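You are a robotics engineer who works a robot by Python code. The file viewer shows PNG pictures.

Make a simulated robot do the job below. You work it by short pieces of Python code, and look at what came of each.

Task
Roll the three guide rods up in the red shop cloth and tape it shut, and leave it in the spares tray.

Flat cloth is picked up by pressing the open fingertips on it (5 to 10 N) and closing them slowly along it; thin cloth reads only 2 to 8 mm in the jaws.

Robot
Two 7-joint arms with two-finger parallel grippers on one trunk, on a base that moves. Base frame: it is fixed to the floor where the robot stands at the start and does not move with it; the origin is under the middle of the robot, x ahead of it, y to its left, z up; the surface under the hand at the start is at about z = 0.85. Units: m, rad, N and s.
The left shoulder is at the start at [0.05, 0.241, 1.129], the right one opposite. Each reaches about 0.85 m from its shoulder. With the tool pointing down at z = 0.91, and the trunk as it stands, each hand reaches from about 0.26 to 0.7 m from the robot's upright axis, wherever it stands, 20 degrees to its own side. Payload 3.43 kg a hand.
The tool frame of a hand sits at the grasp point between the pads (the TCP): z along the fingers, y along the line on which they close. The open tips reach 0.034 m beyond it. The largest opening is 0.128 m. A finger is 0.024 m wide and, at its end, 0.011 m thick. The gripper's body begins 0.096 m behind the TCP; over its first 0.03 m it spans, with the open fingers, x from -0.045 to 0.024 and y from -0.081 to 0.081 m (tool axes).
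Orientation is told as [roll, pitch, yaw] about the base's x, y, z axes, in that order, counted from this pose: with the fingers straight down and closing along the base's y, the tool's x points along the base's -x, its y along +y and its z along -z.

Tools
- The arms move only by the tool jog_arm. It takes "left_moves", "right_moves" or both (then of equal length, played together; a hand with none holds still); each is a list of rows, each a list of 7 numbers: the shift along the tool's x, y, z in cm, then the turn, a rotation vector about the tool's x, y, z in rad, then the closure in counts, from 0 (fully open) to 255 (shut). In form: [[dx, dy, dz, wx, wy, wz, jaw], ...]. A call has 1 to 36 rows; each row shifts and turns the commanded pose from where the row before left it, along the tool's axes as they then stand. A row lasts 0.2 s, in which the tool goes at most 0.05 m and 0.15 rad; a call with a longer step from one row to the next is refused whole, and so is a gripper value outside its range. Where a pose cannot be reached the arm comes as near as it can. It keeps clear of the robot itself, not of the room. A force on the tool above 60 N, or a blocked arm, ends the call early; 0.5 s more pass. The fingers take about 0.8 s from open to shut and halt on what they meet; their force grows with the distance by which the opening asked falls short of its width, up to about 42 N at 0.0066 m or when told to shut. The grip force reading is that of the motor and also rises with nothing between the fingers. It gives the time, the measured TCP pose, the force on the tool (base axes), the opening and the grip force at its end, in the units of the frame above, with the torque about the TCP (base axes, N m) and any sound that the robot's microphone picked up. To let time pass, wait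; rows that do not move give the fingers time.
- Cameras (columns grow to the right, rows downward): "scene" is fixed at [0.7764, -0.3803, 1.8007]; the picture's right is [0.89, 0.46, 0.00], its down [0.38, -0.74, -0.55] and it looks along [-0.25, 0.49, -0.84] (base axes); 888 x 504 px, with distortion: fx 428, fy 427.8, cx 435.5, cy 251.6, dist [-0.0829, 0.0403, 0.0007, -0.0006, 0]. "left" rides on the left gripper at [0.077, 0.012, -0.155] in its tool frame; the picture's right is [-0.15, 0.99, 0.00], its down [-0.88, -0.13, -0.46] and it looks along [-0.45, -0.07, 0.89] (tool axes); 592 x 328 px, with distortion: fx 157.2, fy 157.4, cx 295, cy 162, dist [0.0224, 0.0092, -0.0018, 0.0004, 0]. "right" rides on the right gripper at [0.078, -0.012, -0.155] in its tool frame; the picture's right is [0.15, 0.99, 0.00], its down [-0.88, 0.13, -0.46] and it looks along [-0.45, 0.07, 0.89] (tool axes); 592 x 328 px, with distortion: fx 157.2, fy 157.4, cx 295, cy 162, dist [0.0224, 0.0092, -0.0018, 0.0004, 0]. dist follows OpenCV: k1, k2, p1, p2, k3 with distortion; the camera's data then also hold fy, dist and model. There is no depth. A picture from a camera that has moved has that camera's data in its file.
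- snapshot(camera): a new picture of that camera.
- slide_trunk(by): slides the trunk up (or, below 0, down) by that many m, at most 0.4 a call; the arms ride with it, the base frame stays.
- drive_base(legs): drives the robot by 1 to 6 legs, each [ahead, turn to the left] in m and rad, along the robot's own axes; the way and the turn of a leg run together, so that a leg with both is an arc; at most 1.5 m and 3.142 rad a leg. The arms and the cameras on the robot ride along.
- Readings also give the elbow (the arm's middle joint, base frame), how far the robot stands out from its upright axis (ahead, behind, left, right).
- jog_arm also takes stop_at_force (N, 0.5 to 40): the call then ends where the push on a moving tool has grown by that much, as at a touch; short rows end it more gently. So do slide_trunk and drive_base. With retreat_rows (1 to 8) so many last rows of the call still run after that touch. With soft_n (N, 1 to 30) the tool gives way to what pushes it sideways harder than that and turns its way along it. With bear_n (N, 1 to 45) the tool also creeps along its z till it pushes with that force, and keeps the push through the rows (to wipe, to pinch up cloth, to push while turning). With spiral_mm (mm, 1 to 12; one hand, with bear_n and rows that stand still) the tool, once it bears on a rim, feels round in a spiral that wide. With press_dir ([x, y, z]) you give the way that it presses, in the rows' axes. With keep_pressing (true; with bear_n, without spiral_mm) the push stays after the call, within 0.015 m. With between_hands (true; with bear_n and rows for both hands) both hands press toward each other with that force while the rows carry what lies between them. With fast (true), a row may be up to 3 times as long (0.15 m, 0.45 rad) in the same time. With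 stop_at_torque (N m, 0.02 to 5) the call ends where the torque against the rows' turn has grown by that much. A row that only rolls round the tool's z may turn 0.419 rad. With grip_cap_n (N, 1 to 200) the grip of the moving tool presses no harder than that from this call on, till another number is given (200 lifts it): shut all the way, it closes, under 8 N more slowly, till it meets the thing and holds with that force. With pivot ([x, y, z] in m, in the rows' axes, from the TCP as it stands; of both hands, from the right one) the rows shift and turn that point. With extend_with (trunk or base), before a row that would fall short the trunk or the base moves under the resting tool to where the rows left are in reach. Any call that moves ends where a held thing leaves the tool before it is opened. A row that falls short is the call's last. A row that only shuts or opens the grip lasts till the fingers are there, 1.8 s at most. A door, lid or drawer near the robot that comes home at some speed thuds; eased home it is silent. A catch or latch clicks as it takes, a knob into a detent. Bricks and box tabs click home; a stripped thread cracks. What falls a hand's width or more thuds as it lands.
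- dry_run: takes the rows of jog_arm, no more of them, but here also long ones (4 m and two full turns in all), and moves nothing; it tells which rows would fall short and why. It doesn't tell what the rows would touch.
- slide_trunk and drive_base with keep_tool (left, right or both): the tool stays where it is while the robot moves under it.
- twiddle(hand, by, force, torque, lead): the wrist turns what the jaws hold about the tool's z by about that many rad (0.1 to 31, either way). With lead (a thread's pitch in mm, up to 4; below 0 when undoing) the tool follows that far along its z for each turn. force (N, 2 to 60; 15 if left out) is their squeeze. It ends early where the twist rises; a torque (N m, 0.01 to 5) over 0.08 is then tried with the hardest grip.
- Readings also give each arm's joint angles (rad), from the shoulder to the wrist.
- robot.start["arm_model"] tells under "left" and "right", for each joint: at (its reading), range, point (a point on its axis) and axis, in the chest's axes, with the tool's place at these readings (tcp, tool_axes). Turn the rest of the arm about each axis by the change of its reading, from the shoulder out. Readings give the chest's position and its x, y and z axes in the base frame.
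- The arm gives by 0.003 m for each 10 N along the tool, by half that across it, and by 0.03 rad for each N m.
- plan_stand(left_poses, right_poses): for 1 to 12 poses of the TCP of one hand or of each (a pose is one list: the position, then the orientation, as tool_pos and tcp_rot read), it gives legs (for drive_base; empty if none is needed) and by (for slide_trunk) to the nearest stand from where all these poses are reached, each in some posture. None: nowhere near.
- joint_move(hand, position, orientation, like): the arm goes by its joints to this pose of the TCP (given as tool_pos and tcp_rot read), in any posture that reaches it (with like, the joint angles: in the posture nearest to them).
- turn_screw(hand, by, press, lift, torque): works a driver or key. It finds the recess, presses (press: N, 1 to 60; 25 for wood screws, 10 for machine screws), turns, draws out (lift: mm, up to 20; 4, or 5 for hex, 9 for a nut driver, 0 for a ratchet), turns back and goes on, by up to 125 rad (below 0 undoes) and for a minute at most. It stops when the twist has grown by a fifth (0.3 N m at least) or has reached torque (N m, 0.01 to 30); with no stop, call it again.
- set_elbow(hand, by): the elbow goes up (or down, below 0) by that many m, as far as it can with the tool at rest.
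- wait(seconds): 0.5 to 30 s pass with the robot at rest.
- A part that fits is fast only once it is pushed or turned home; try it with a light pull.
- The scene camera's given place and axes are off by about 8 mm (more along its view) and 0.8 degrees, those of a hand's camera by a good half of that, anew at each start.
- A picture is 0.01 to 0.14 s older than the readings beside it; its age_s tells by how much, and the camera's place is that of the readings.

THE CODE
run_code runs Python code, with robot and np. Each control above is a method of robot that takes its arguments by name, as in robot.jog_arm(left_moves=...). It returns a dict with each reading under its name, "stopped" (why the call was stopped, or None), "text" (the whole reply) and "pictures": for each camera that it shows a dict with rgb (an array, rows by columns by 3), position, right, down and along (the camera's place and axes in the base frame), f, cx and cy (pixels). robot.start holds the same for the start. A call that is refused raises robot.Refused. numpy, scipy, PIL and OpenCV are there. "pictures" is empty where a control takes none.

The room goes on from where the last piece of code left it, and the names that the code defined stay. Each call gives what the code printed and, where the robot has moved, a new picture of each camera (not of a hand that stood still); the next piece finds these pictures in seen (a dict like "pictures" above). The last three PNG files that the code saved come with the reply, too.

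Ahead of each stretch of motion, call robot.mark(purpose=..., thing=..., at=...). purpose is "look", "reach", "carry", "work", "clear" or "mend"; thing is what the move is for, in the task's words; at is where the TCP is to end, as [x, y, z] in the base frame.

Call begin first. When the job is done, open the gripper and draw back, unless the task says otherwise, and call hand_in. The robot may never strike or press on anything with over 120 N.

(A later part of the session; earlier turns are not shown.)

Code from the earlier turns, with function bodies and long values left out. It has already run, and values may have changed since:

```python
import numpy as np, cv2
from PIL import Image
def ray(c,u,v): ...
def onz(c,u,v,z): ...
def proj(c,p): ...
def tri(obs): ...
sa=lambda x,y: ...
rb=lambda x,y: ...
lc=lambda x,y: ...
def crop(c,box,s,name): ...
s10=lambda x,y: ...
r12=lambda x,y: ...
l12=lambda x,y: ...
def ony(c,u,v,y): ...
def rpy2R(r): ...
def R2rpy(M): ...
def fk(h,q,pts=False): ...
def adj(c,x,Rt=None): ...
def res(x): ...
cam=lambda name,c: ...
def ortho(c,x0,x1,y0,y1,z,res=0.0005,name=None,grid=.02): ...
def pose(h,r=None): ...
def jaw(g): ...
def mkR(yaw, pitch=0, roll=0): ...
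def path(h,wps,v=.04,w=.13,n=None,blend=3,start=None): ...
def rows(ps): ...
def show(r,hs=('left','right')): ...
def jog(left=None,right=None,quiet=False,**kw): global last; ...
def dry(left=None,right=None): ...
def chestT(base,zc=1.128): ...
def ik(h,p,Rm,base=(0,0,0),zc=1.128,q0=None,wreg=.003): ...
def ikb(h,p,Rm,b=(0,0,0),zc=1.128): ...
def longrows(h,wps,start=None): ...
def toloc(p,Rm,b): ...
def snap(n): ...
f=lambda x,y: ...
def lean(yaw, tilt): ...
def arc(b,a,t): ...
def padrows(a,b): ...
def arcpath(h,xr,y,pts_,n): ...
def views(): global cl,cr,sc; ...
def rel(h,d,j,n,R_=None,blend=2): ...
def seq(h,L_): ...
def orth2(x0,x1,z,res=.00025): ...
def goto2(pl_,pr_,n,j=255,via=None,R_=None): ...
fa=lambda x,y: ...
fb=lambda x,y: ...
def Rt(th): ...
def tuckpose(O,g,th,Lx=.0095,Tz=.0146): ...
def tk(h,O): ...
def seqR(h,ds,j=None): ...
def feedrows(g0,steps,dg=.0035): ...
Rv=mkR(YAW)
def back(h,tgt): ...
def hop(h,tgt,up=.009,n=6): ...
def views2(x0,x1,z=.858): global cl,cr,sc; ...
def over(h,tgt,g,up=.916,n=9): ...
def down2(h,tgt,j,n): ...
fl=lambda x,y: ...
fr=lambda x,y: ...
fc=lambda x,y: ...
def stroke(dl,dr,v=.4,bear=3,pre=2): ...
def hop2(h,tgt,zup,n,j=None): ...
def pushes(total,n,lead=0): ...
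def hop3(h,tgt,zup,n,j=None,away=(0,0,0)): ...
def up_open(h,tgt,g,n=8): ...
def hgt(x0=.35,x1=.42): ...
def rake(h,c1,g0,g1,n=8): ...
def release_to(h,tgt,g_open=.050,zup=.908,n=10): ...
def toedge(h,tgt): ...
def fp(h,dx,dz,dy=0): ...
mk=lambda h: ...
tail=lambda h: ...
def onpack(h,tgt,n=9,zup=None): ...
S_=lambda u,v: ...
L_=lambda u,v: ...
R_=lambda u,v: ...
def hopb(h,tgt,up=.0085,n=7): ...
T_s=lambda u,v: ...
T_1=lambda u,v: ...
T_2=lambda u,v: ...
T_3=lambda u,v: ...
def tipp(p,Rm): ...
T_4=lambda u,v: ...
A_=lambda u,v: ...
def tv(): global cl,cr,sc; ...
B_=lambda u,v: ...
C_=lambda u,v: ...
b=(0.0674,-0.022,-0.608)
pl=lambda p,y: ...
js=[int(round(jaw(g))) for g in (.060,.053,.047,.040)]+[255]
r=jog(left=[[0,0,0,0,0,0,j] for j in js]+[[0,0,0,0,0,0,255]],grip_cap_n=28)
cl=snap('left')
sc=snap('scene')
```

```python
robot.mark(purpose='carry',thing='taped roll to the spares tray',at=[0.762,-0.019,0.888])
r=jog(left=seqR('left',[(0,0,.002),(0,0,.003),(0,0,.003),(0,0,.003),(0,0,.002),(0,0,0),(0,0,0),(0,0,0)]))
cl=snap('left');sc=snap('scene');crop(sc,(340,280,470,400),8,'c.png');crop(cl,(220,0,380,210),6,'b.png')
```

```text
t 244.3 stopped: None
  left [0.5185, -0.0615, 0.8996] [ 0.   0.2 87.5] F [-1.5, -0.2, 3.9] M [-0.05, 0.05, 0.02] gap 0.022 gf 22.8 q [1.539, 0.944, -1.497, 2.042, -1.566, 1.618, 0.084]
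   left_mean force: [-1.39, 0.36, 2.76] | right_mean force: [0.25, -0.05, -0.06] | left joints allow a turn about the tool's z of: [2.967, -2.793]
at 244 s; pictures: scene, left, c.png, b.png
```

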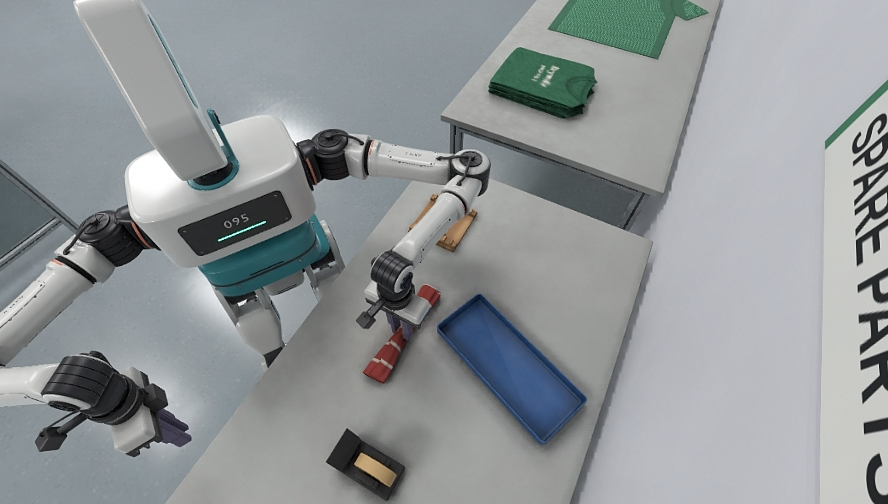

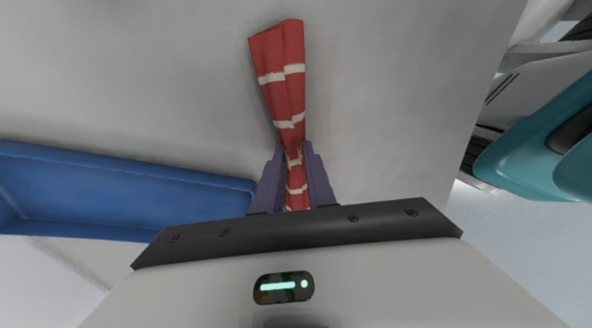

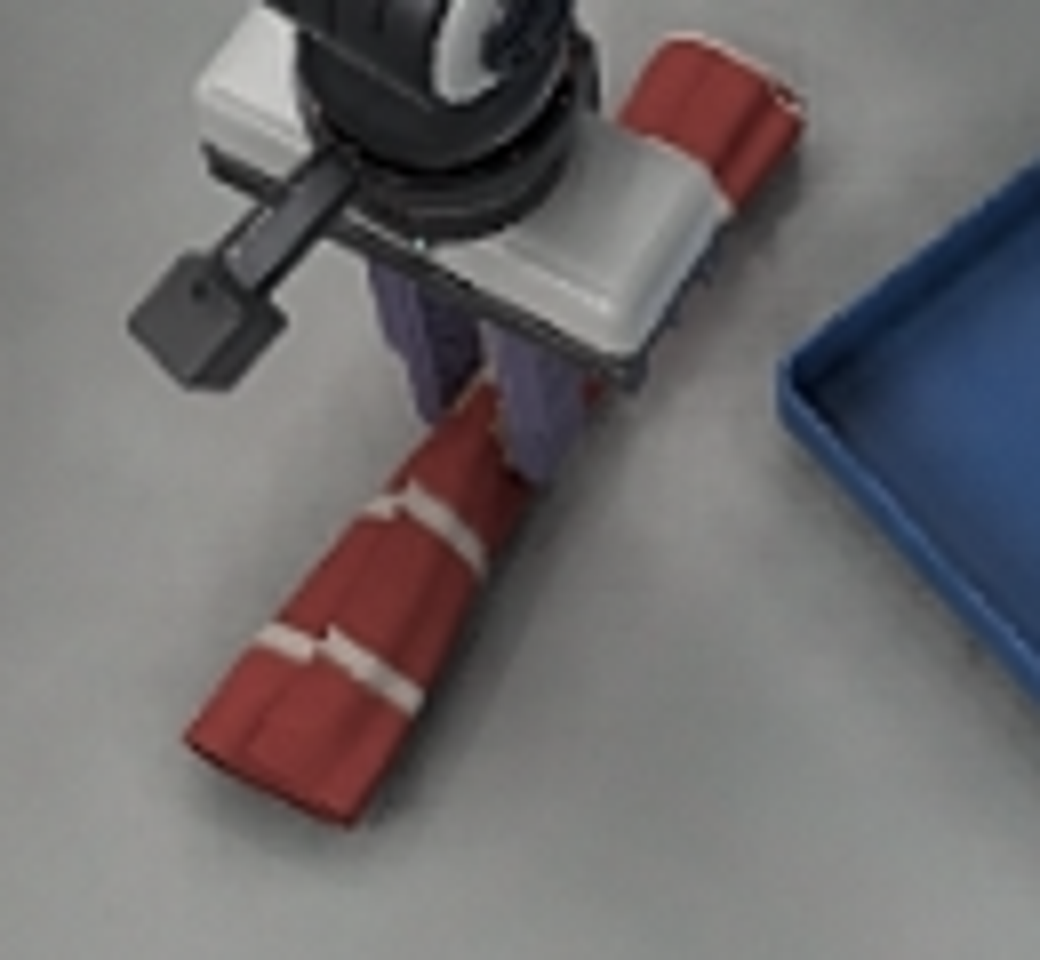

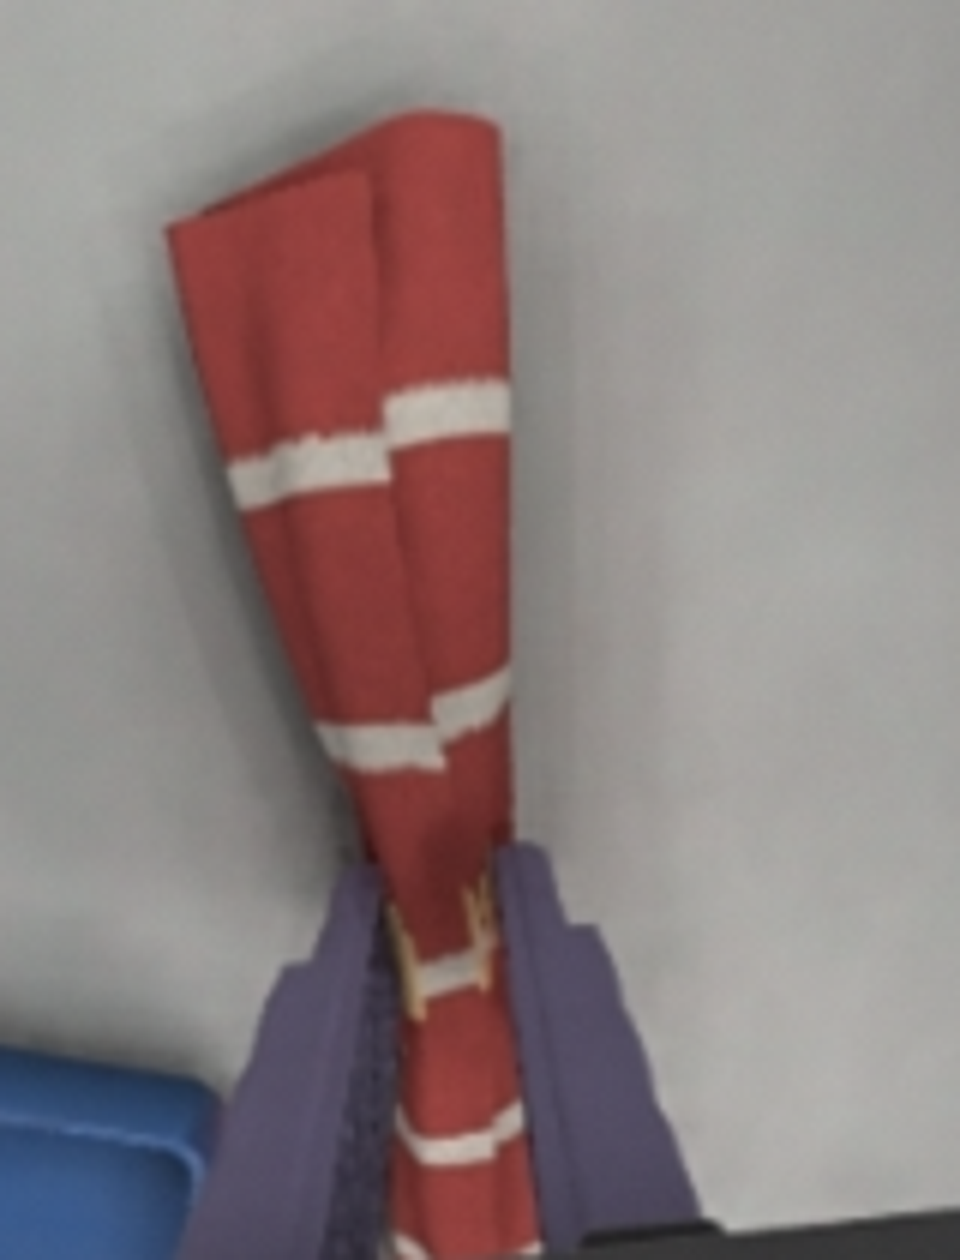

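```python
robot.mark(purpose='mend',thing='grip on the taped roll',at=[0.5185,-0.0615,0.90])
r=jog(left=[[0,0,0,0,0,0,255]]*5,bear_n=2,grip_cap_n=200)
cl=snap('left');sc=snap('scene');crop(sc,(340,280,470,400),8,'c.png');crop(cl,(250,90,340,215),10,'b.png');ortho(cl,.46,.575,-.2,.08,.872,.0002,'a.png',.01)
```

```text
t 245.8 stopped: None
  left [0.5176, -0.062, 0.9011] [ 0.   0.2 87.3] F [-0.9, -0.5, 2.3] M [-0.07, 0.05, -0.01] gap 0.0184 gf 39.3 q [1.541, 0.944, -1.494, 2.042, -1.56, 1.62, 0.08]
   left_mean force: [-1.84, 0.25, 3.42] | right_mean force: [0.19, 0.25, -0.27] | left joints allow a turn about the tool's z of: [2.967, -2.793]
at 246 s; pictures: scene, left, c.png, b.png, a.png
```

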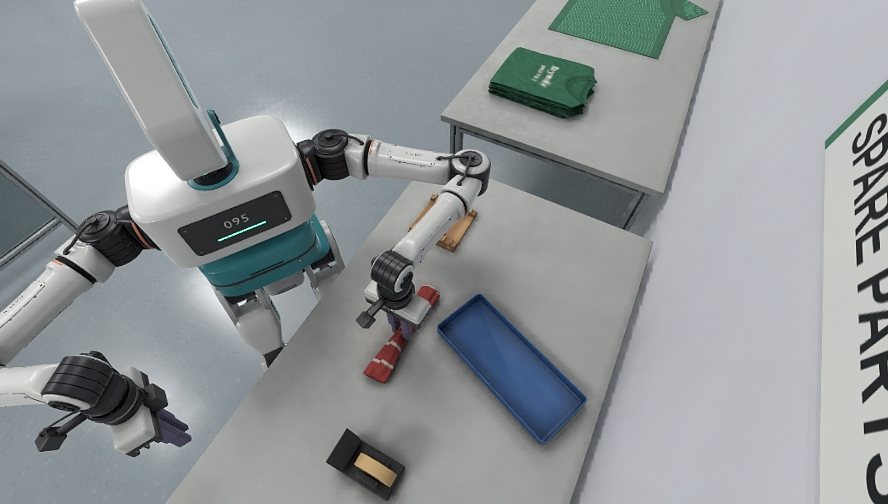

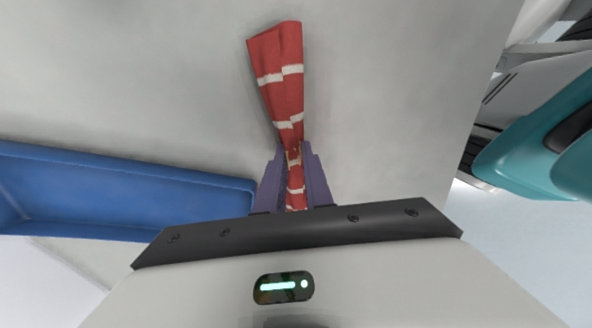

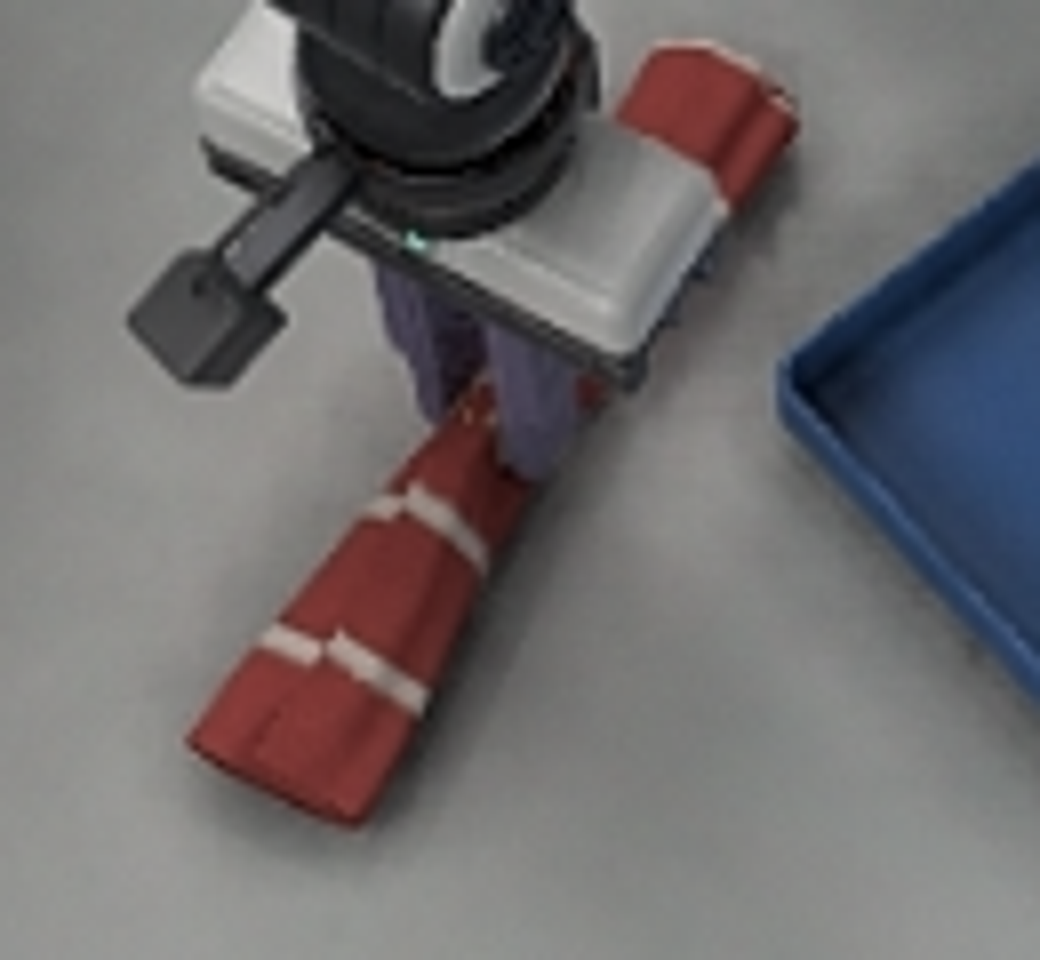

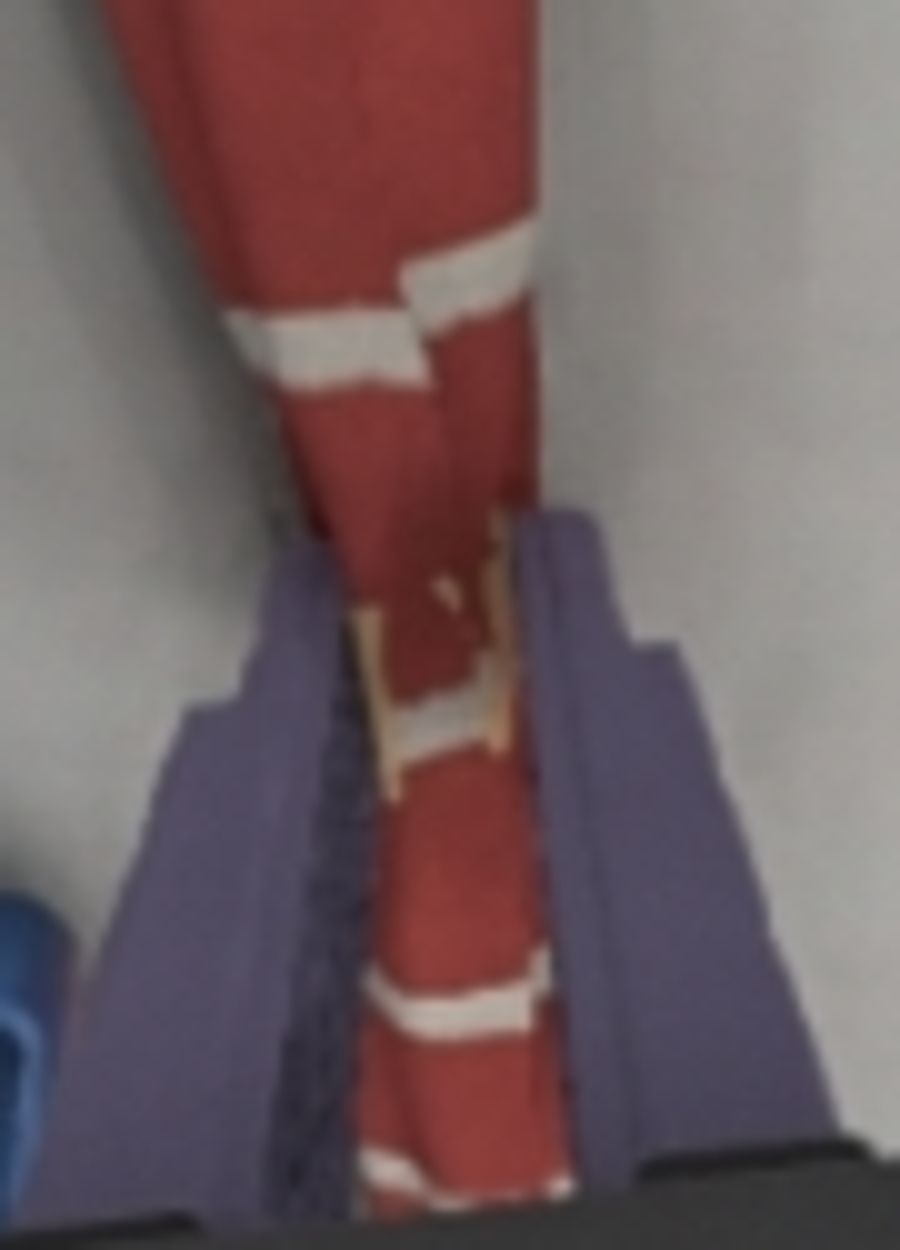

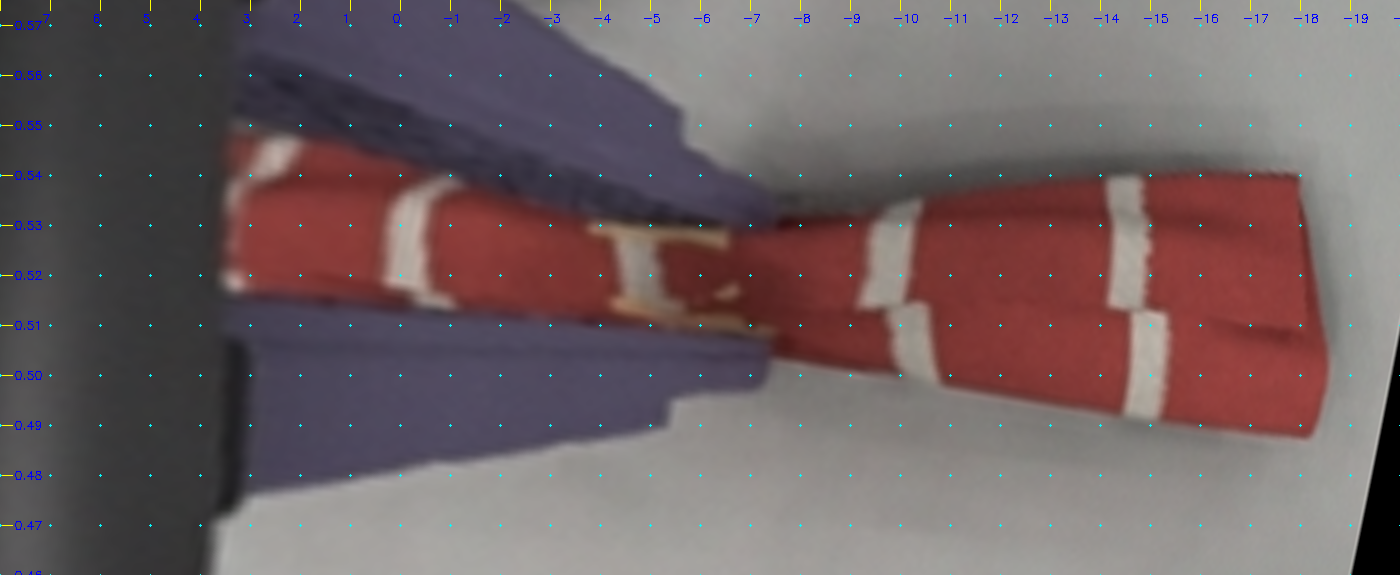

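```python
robot.mark(purpose='carry',thing='taped roll to the spares tray',at=[0.762,-0.019,0.904])
r=jog(left=seqR('left',[(0,0,.002),(0,0,.003),(0,0,.003),(0,0,.003),(0,0,.002),(0,0,0),(0,0,0),(0,0,0)]))
cl=snap('left');sc=snap('scene');crop(sc,(340,270,470,400),8,'c.png');crop(cl,(220,0,380,215),6,'b.png')
```

```text
t 247.5 stopped: None
  left [0.5201, -0.0603, 0.9125] [ 0.1  0.1 87.4] F [0.4, -0.1, -6.7] M [0.0, 0.04, 0.01] gap 0.0176 gf 38.2 q [1.562, 0.944, -1.478, 2.04, -1.536, 1.649, 0.08]
   left_mean force: [-0.1, -0.06, -6.9] | right_mean force: [0.11, 0.07, 0.18] | left joints allow a turn about the tool's z of: [2.967, -2.793]
at 248 s; pictures: scene, left, c.png, b.png
```

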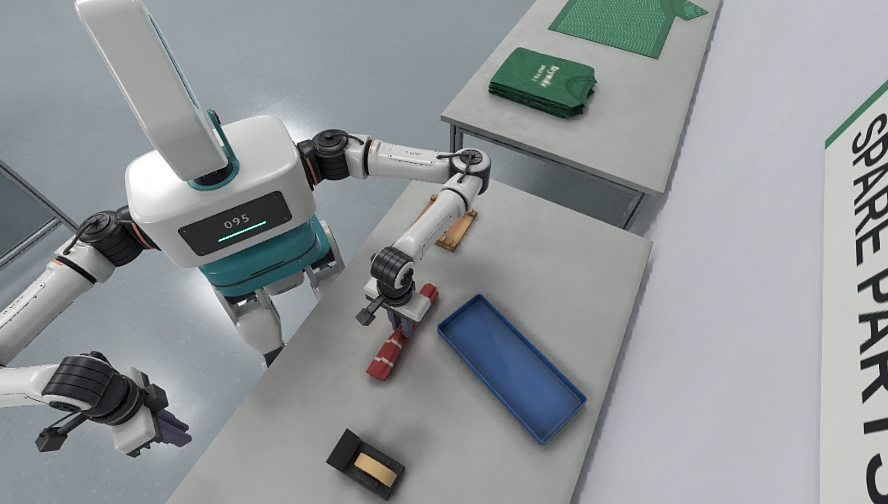

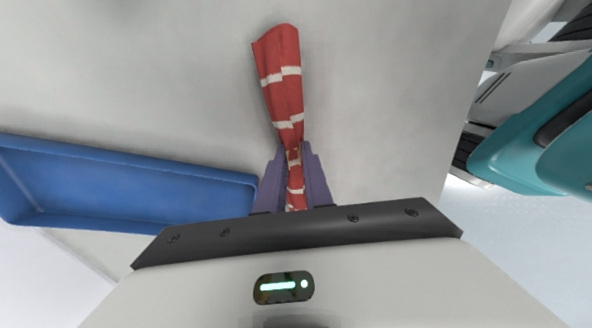

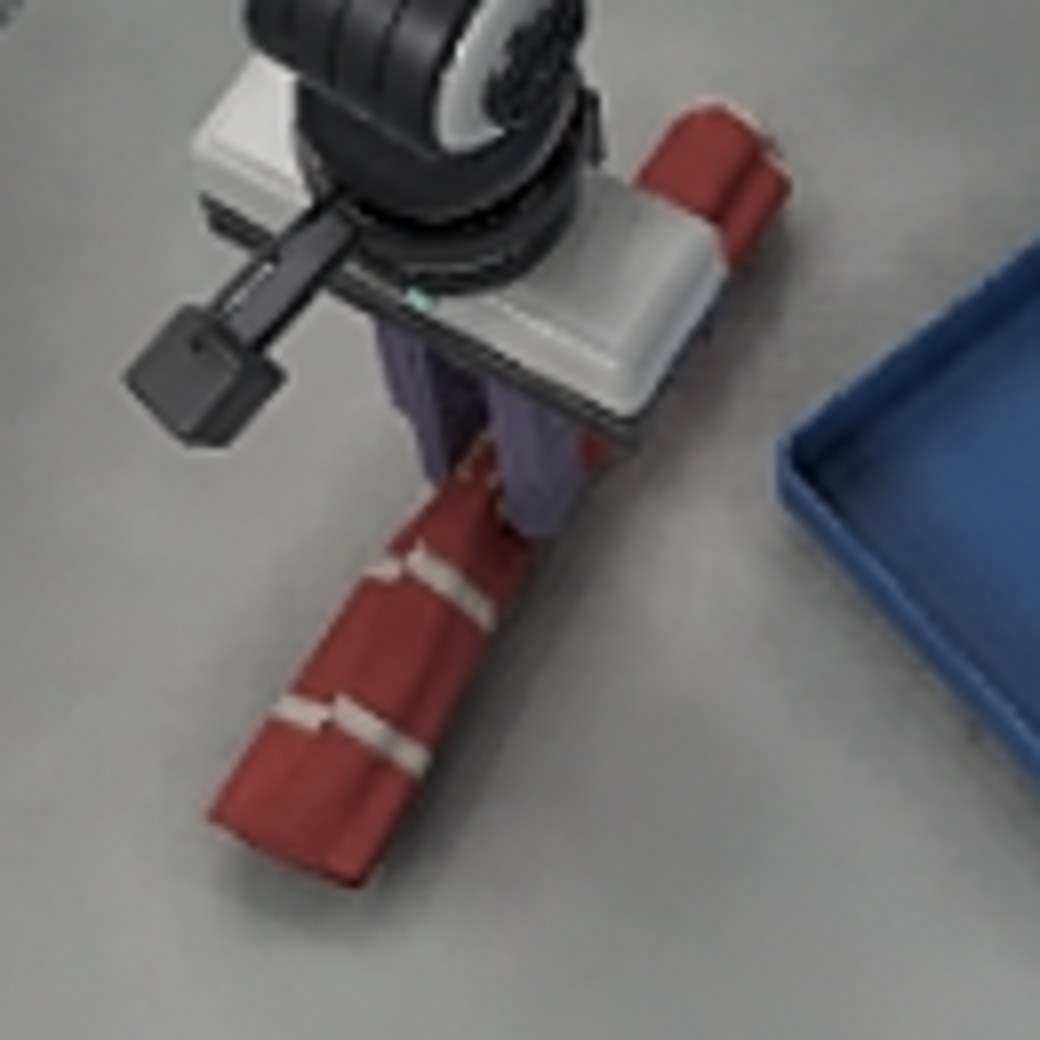

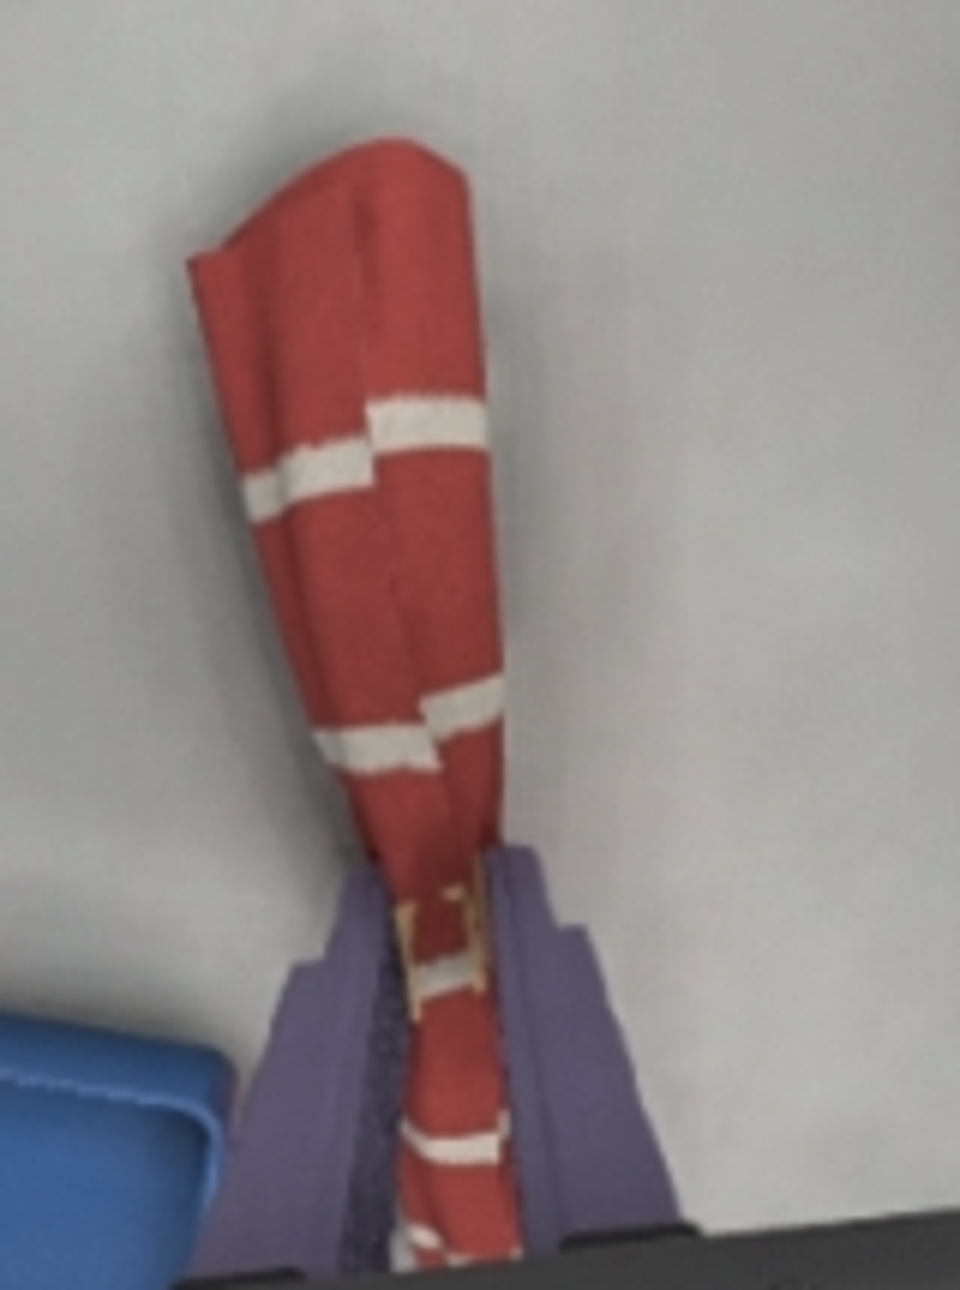

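```python
pL,RL=pose('left');Rtr=mkR(157.2)
TG=np.array([.766,-.021])
ps=path('left',[(pL+[0,0,.022],None,None,.007),(pL+[.008,.001,.041],mkR(90),None,.009),((.64,-.04,.956),mkR(128),None,.018),((.755,-.02,.954),mkR(156),None,.018),((*TG,.946),Rtr,None,.008)],w=.09,blend=4)
rw=rows(ps);print(len(rw));dry(left=rw)
r=jog(left=rw)
cl=snap('left');sc=snap('scene');crop(sc,(420,260,610,460),5,'c.png');Image.fromarray(cl['rgb']).resize((1480,820),Image.BICUBIC).save('b.png')
```

```text
24
every row is in reach
t 252.7 stopped: None
  left [0.7638, -0.0222, 0.9464] [ -0.3   0.  157.2] F [-0.2, -0.9, -7.2] M [-0.03, 0.0, -0.04] gap 0.0176 gf 36.8 q [1.627, 0.761, -1.463, 0.991, -1.623, 1.717, 0.431]
   left joints allow a turn about the tool's z of: [3.316, -2.443]
at 253 s; pictures: scene, left, c.png, b.png
```

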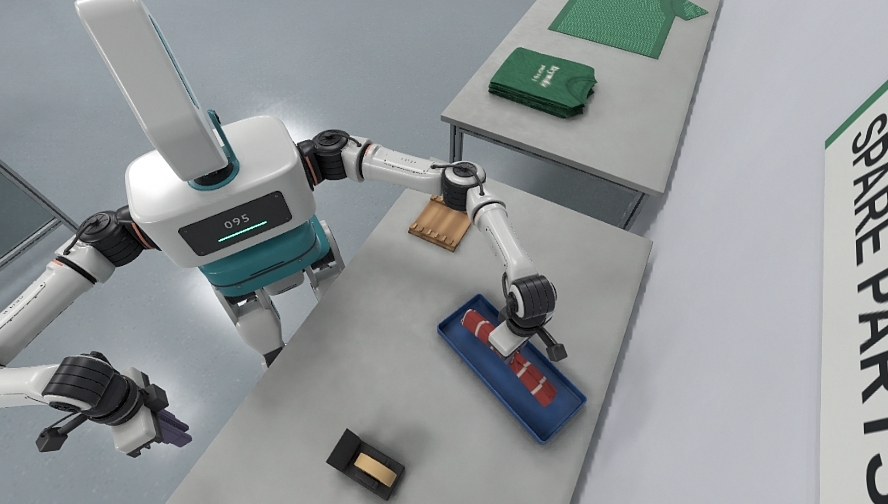

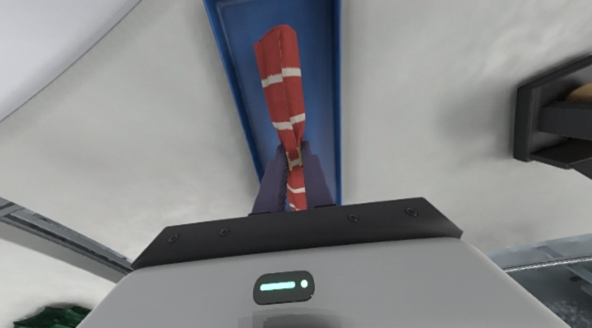

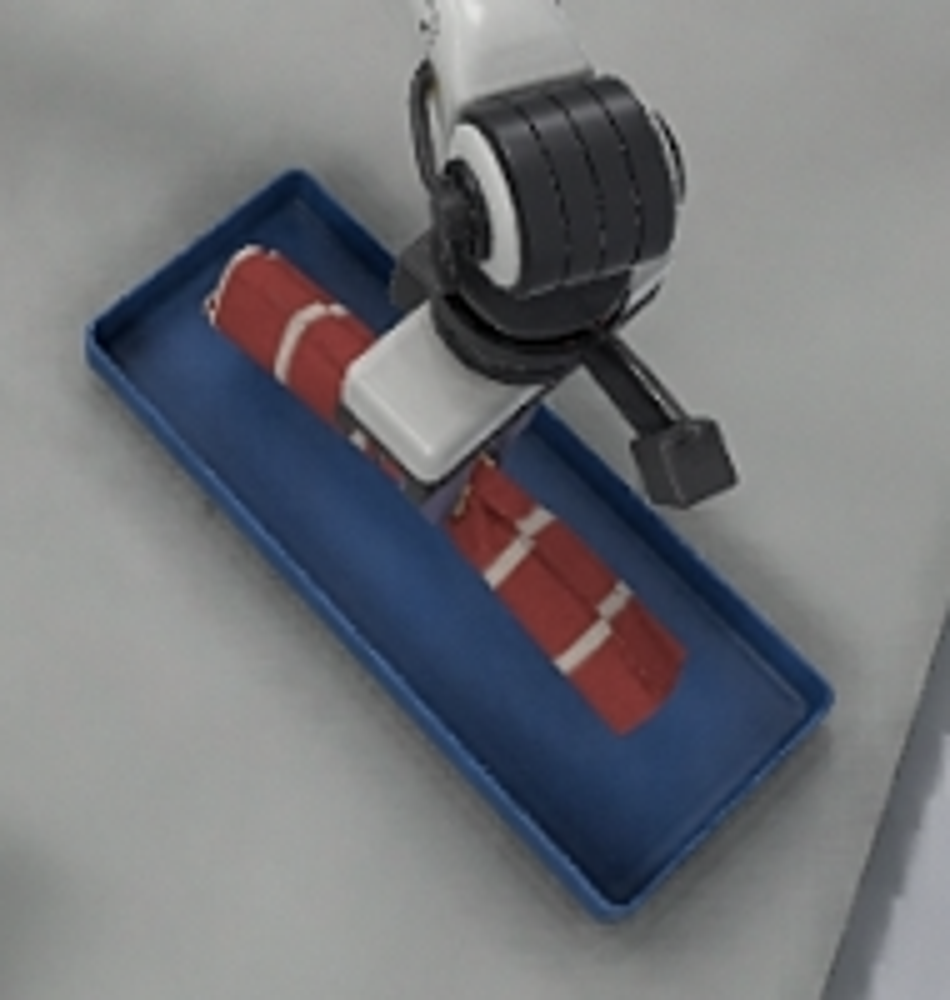

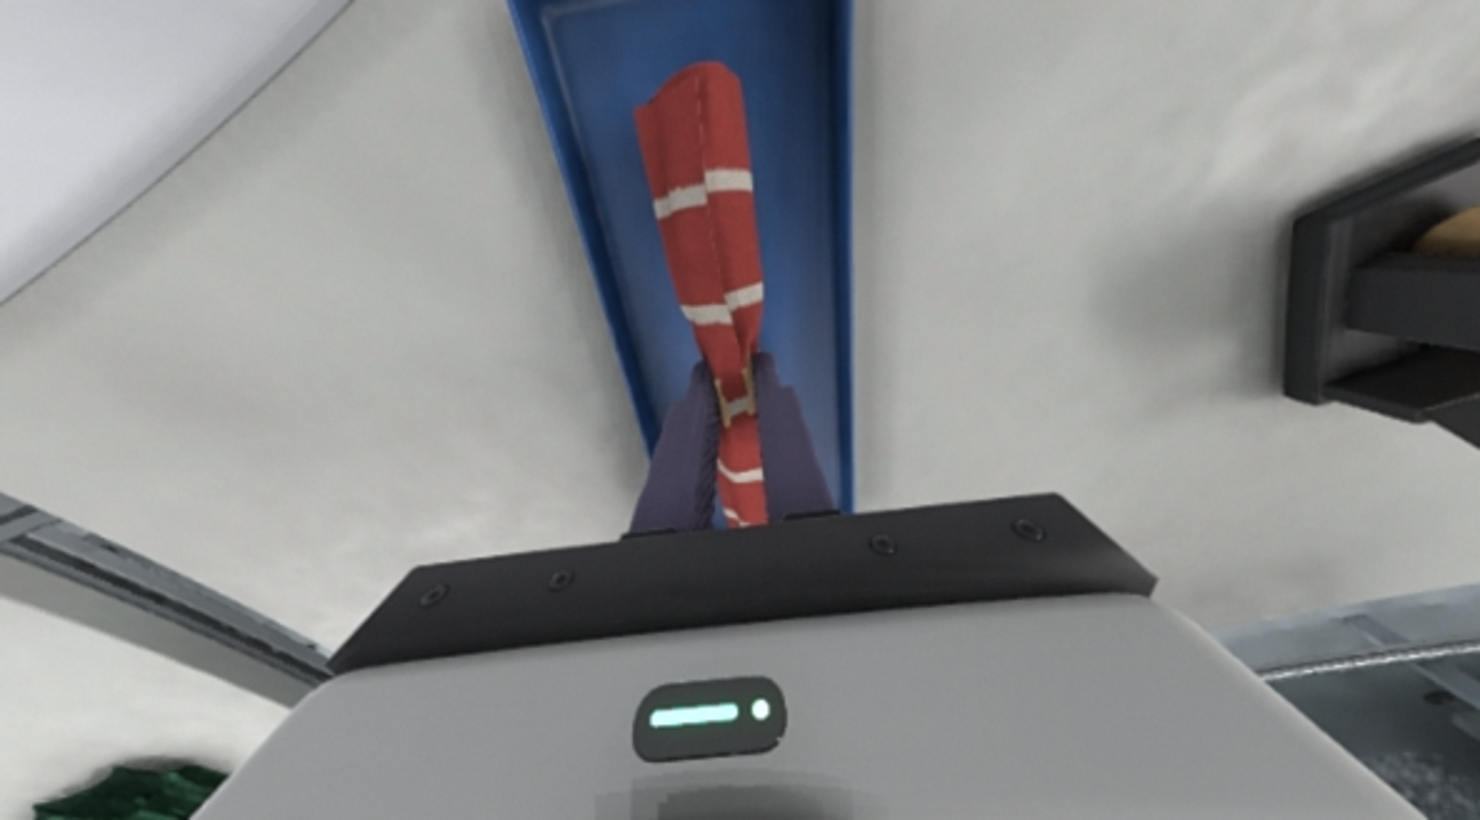

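```python
robot.mark(purpose='carry',thing='taped roll into the spares tray',at=[0.769,-0.0225,0.905])
r=jog(left=rows(path('left',[((.769,-.0225,.922),Rtr,None,.009)],blend=1)),quiet=True)
r=jog(left=seqR('left',[(0,0,-.003)]*8),stop_at_force=6)
cl=snap('left');sc=snap('scene');crop(sc,(420,260,610,460),5,'c.png');crop(cl,(190,0,390,215),5,'b.png')
```

```text
t 256.5 stopped: stopped in row 8 (left hand): the force on the tool changed by as much as was asked; the commanded pose now lies on the row's line, as far along as the tool got
  left [0.7692, -0.0231, 0.9058] [  0.1   0.1 157.2] F [-0.3, 0.0, -3.9] M [-0.05, -0.08, 0.02] gap 0.0176 gf 37.0 q [1.567, 0.756, -1.497, 0.965, -1.613, 1.625, 0.412]
   left joints allow a turn about the tool's z of: [3.316, -2.618] | stopped in row 8 (left hand): the force on the tool changed by as much as was asked; the commanded pose now lies on the row's line, as far along as the tool got
at 256 s; pictures: scene, left, c.png, b.png
```

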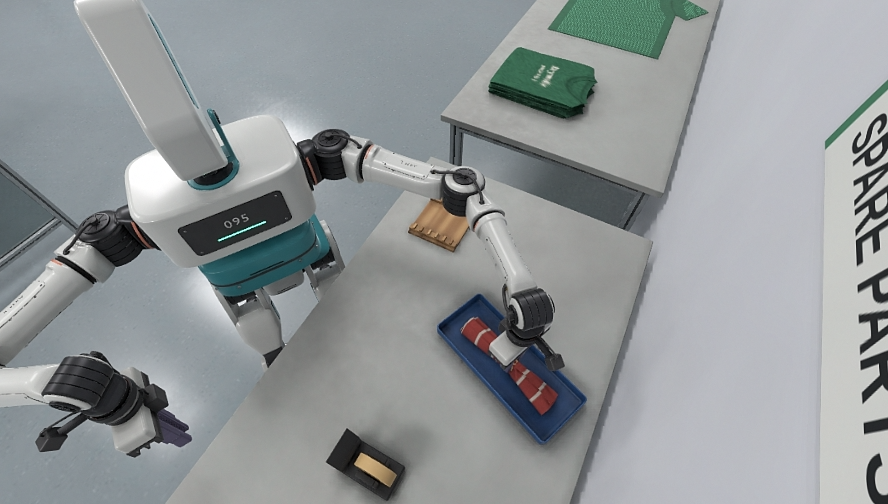

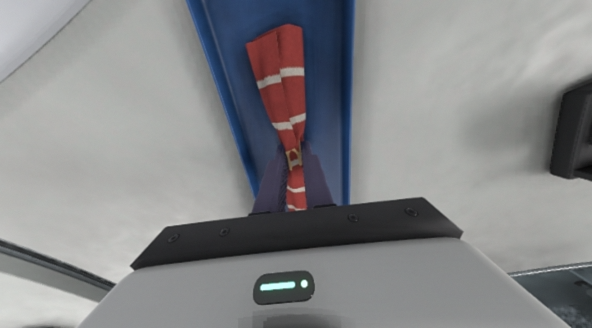

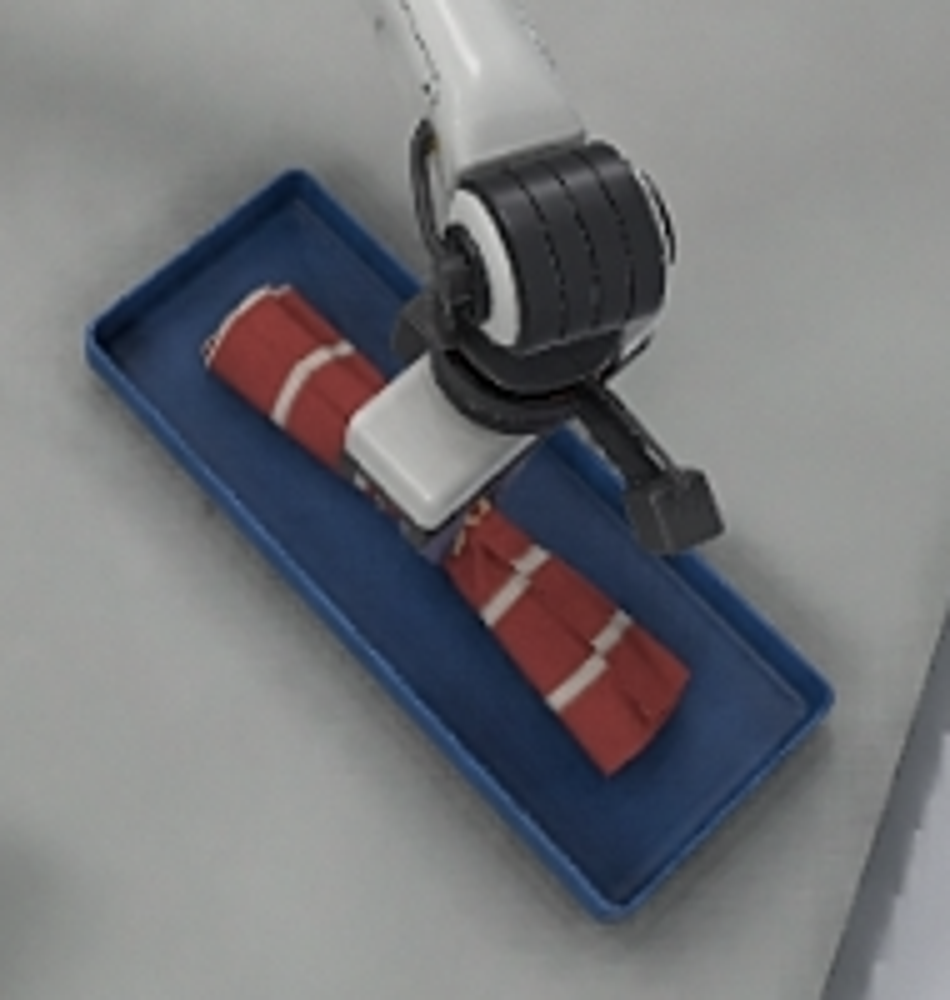

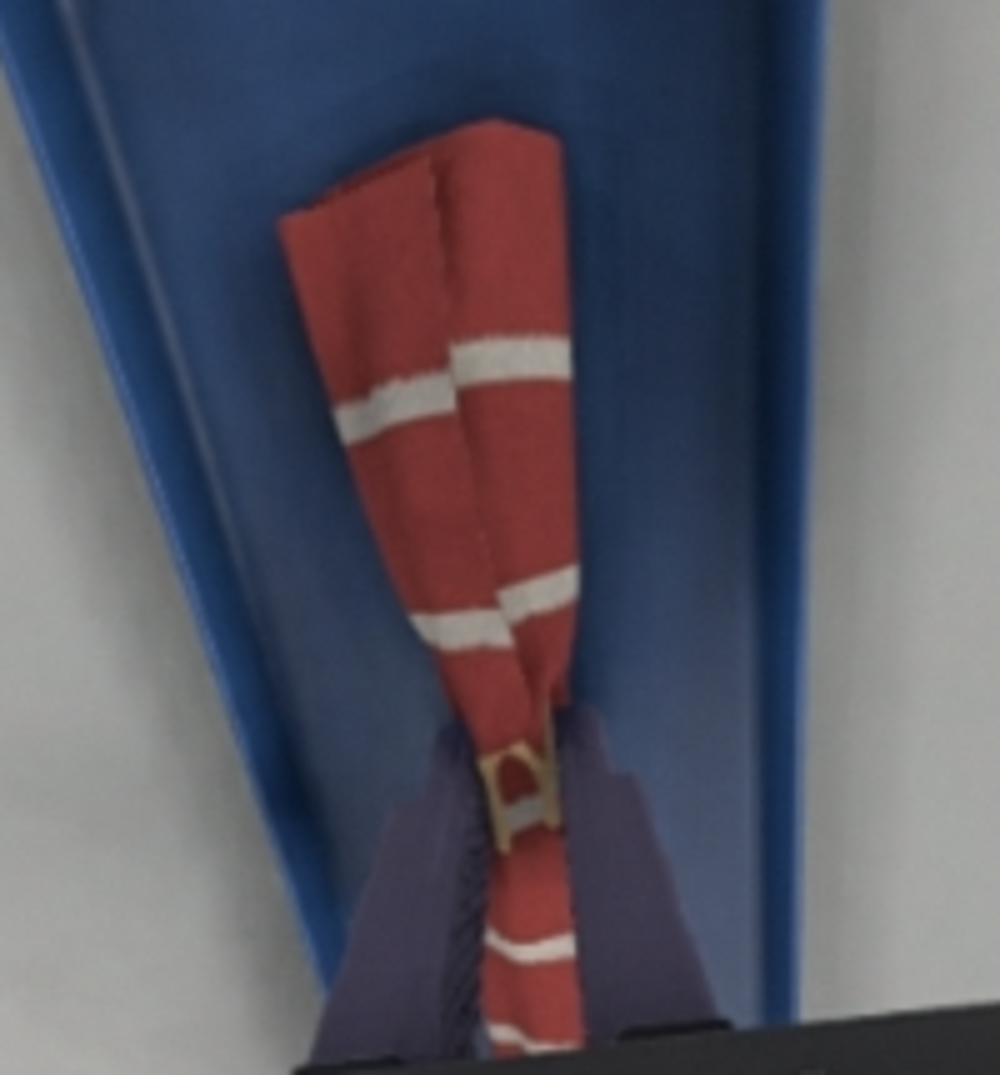

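```python
r=jog(left=[[0,0,.1,0,0,0,255],[0,0,.08,0,0,0,255]],quiet=True);print(r['left_force'],r['left_tool_pos'])
robot.mark(purpose='clear',thing='taped roll in the spares tray',at=[0.70,0.01,1.02])
js=[int(round(jaw(g))) for g in (.021,.026,.034,.044,.054,.062)]
r=jog(left=[[0,0,0,0,0,0,j] for j in js]+[[0,0,-.5,0,0,0,js[-1]],[0,0,-1.0,0,0,0,js[-1]],[0,0,-1.5,0,0,0,js[-1]],[0,0,-1.2,0,0,0,js[-1]]])
cl=snap('left');sc=snap('scene');crop(sc,(420,260,610,460),5,'c.png');crop(cl,(215,20,375,215),6,'b.png')
```

```text
[0.6, 0.4, -2.7] [0.7687, -0.0233, 0.9057]
t 261.2 stopped: None
  left [0.7696, -0.0236, 0.9444] [  0.1   0.2 157.2] F [0.1, 0.2, 0.4] M [0.04, 0.04, 0.0] gap 0.0617 gf 0.1 q [1.634, 0.747, -1.484, 0.949, -1.609, 1.698, 0.405]
   left joints allow a turn about the tool's z of: [3.316, -2.618]
at 261 s; pictures: scene, left, c.png, b.png
```

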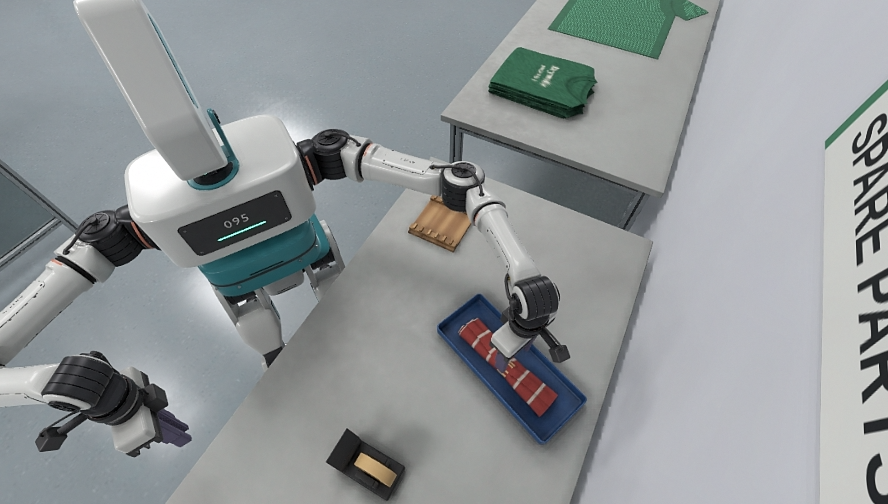

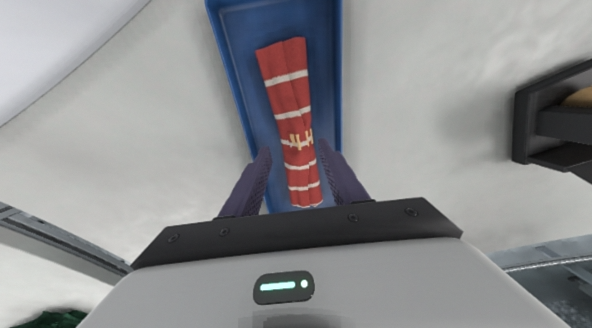

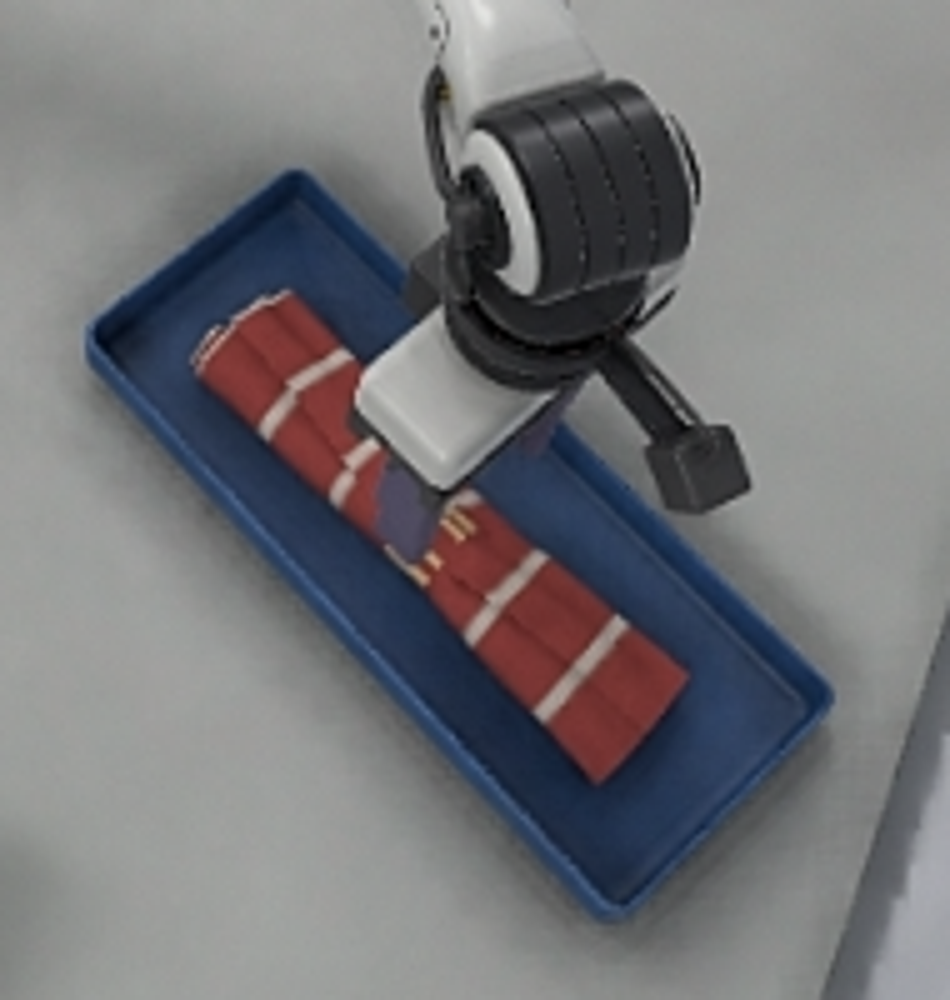

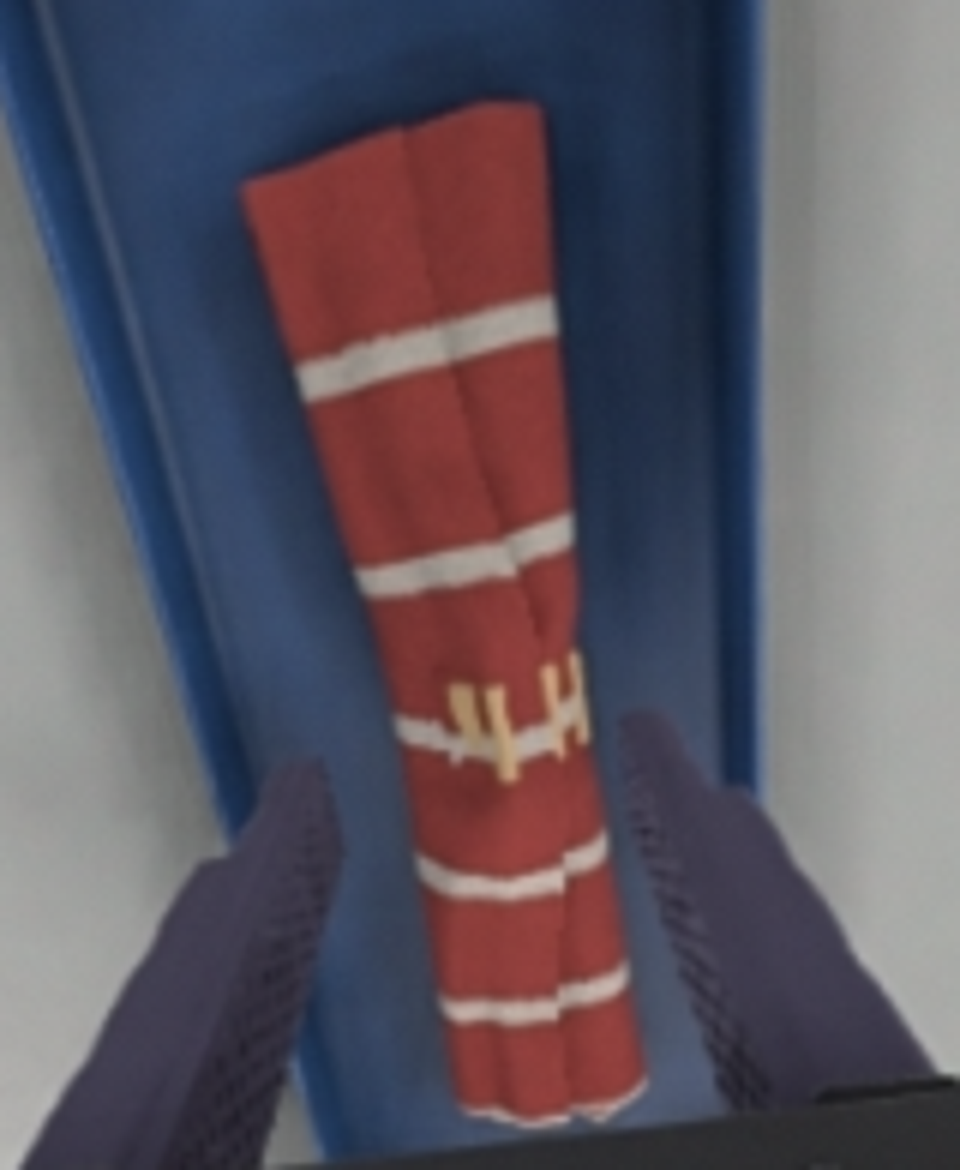

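```python
crop(cl,(272,112,327,168),20,'a.png')
ortho(cl,.62,.92,-.11,.07,.868,.00025,'b.png',.02)
crop(sc,(450,310,565,425),9,'c.png')
```

```text
at 261 s; pictures: a.png, b.png, c.png
```

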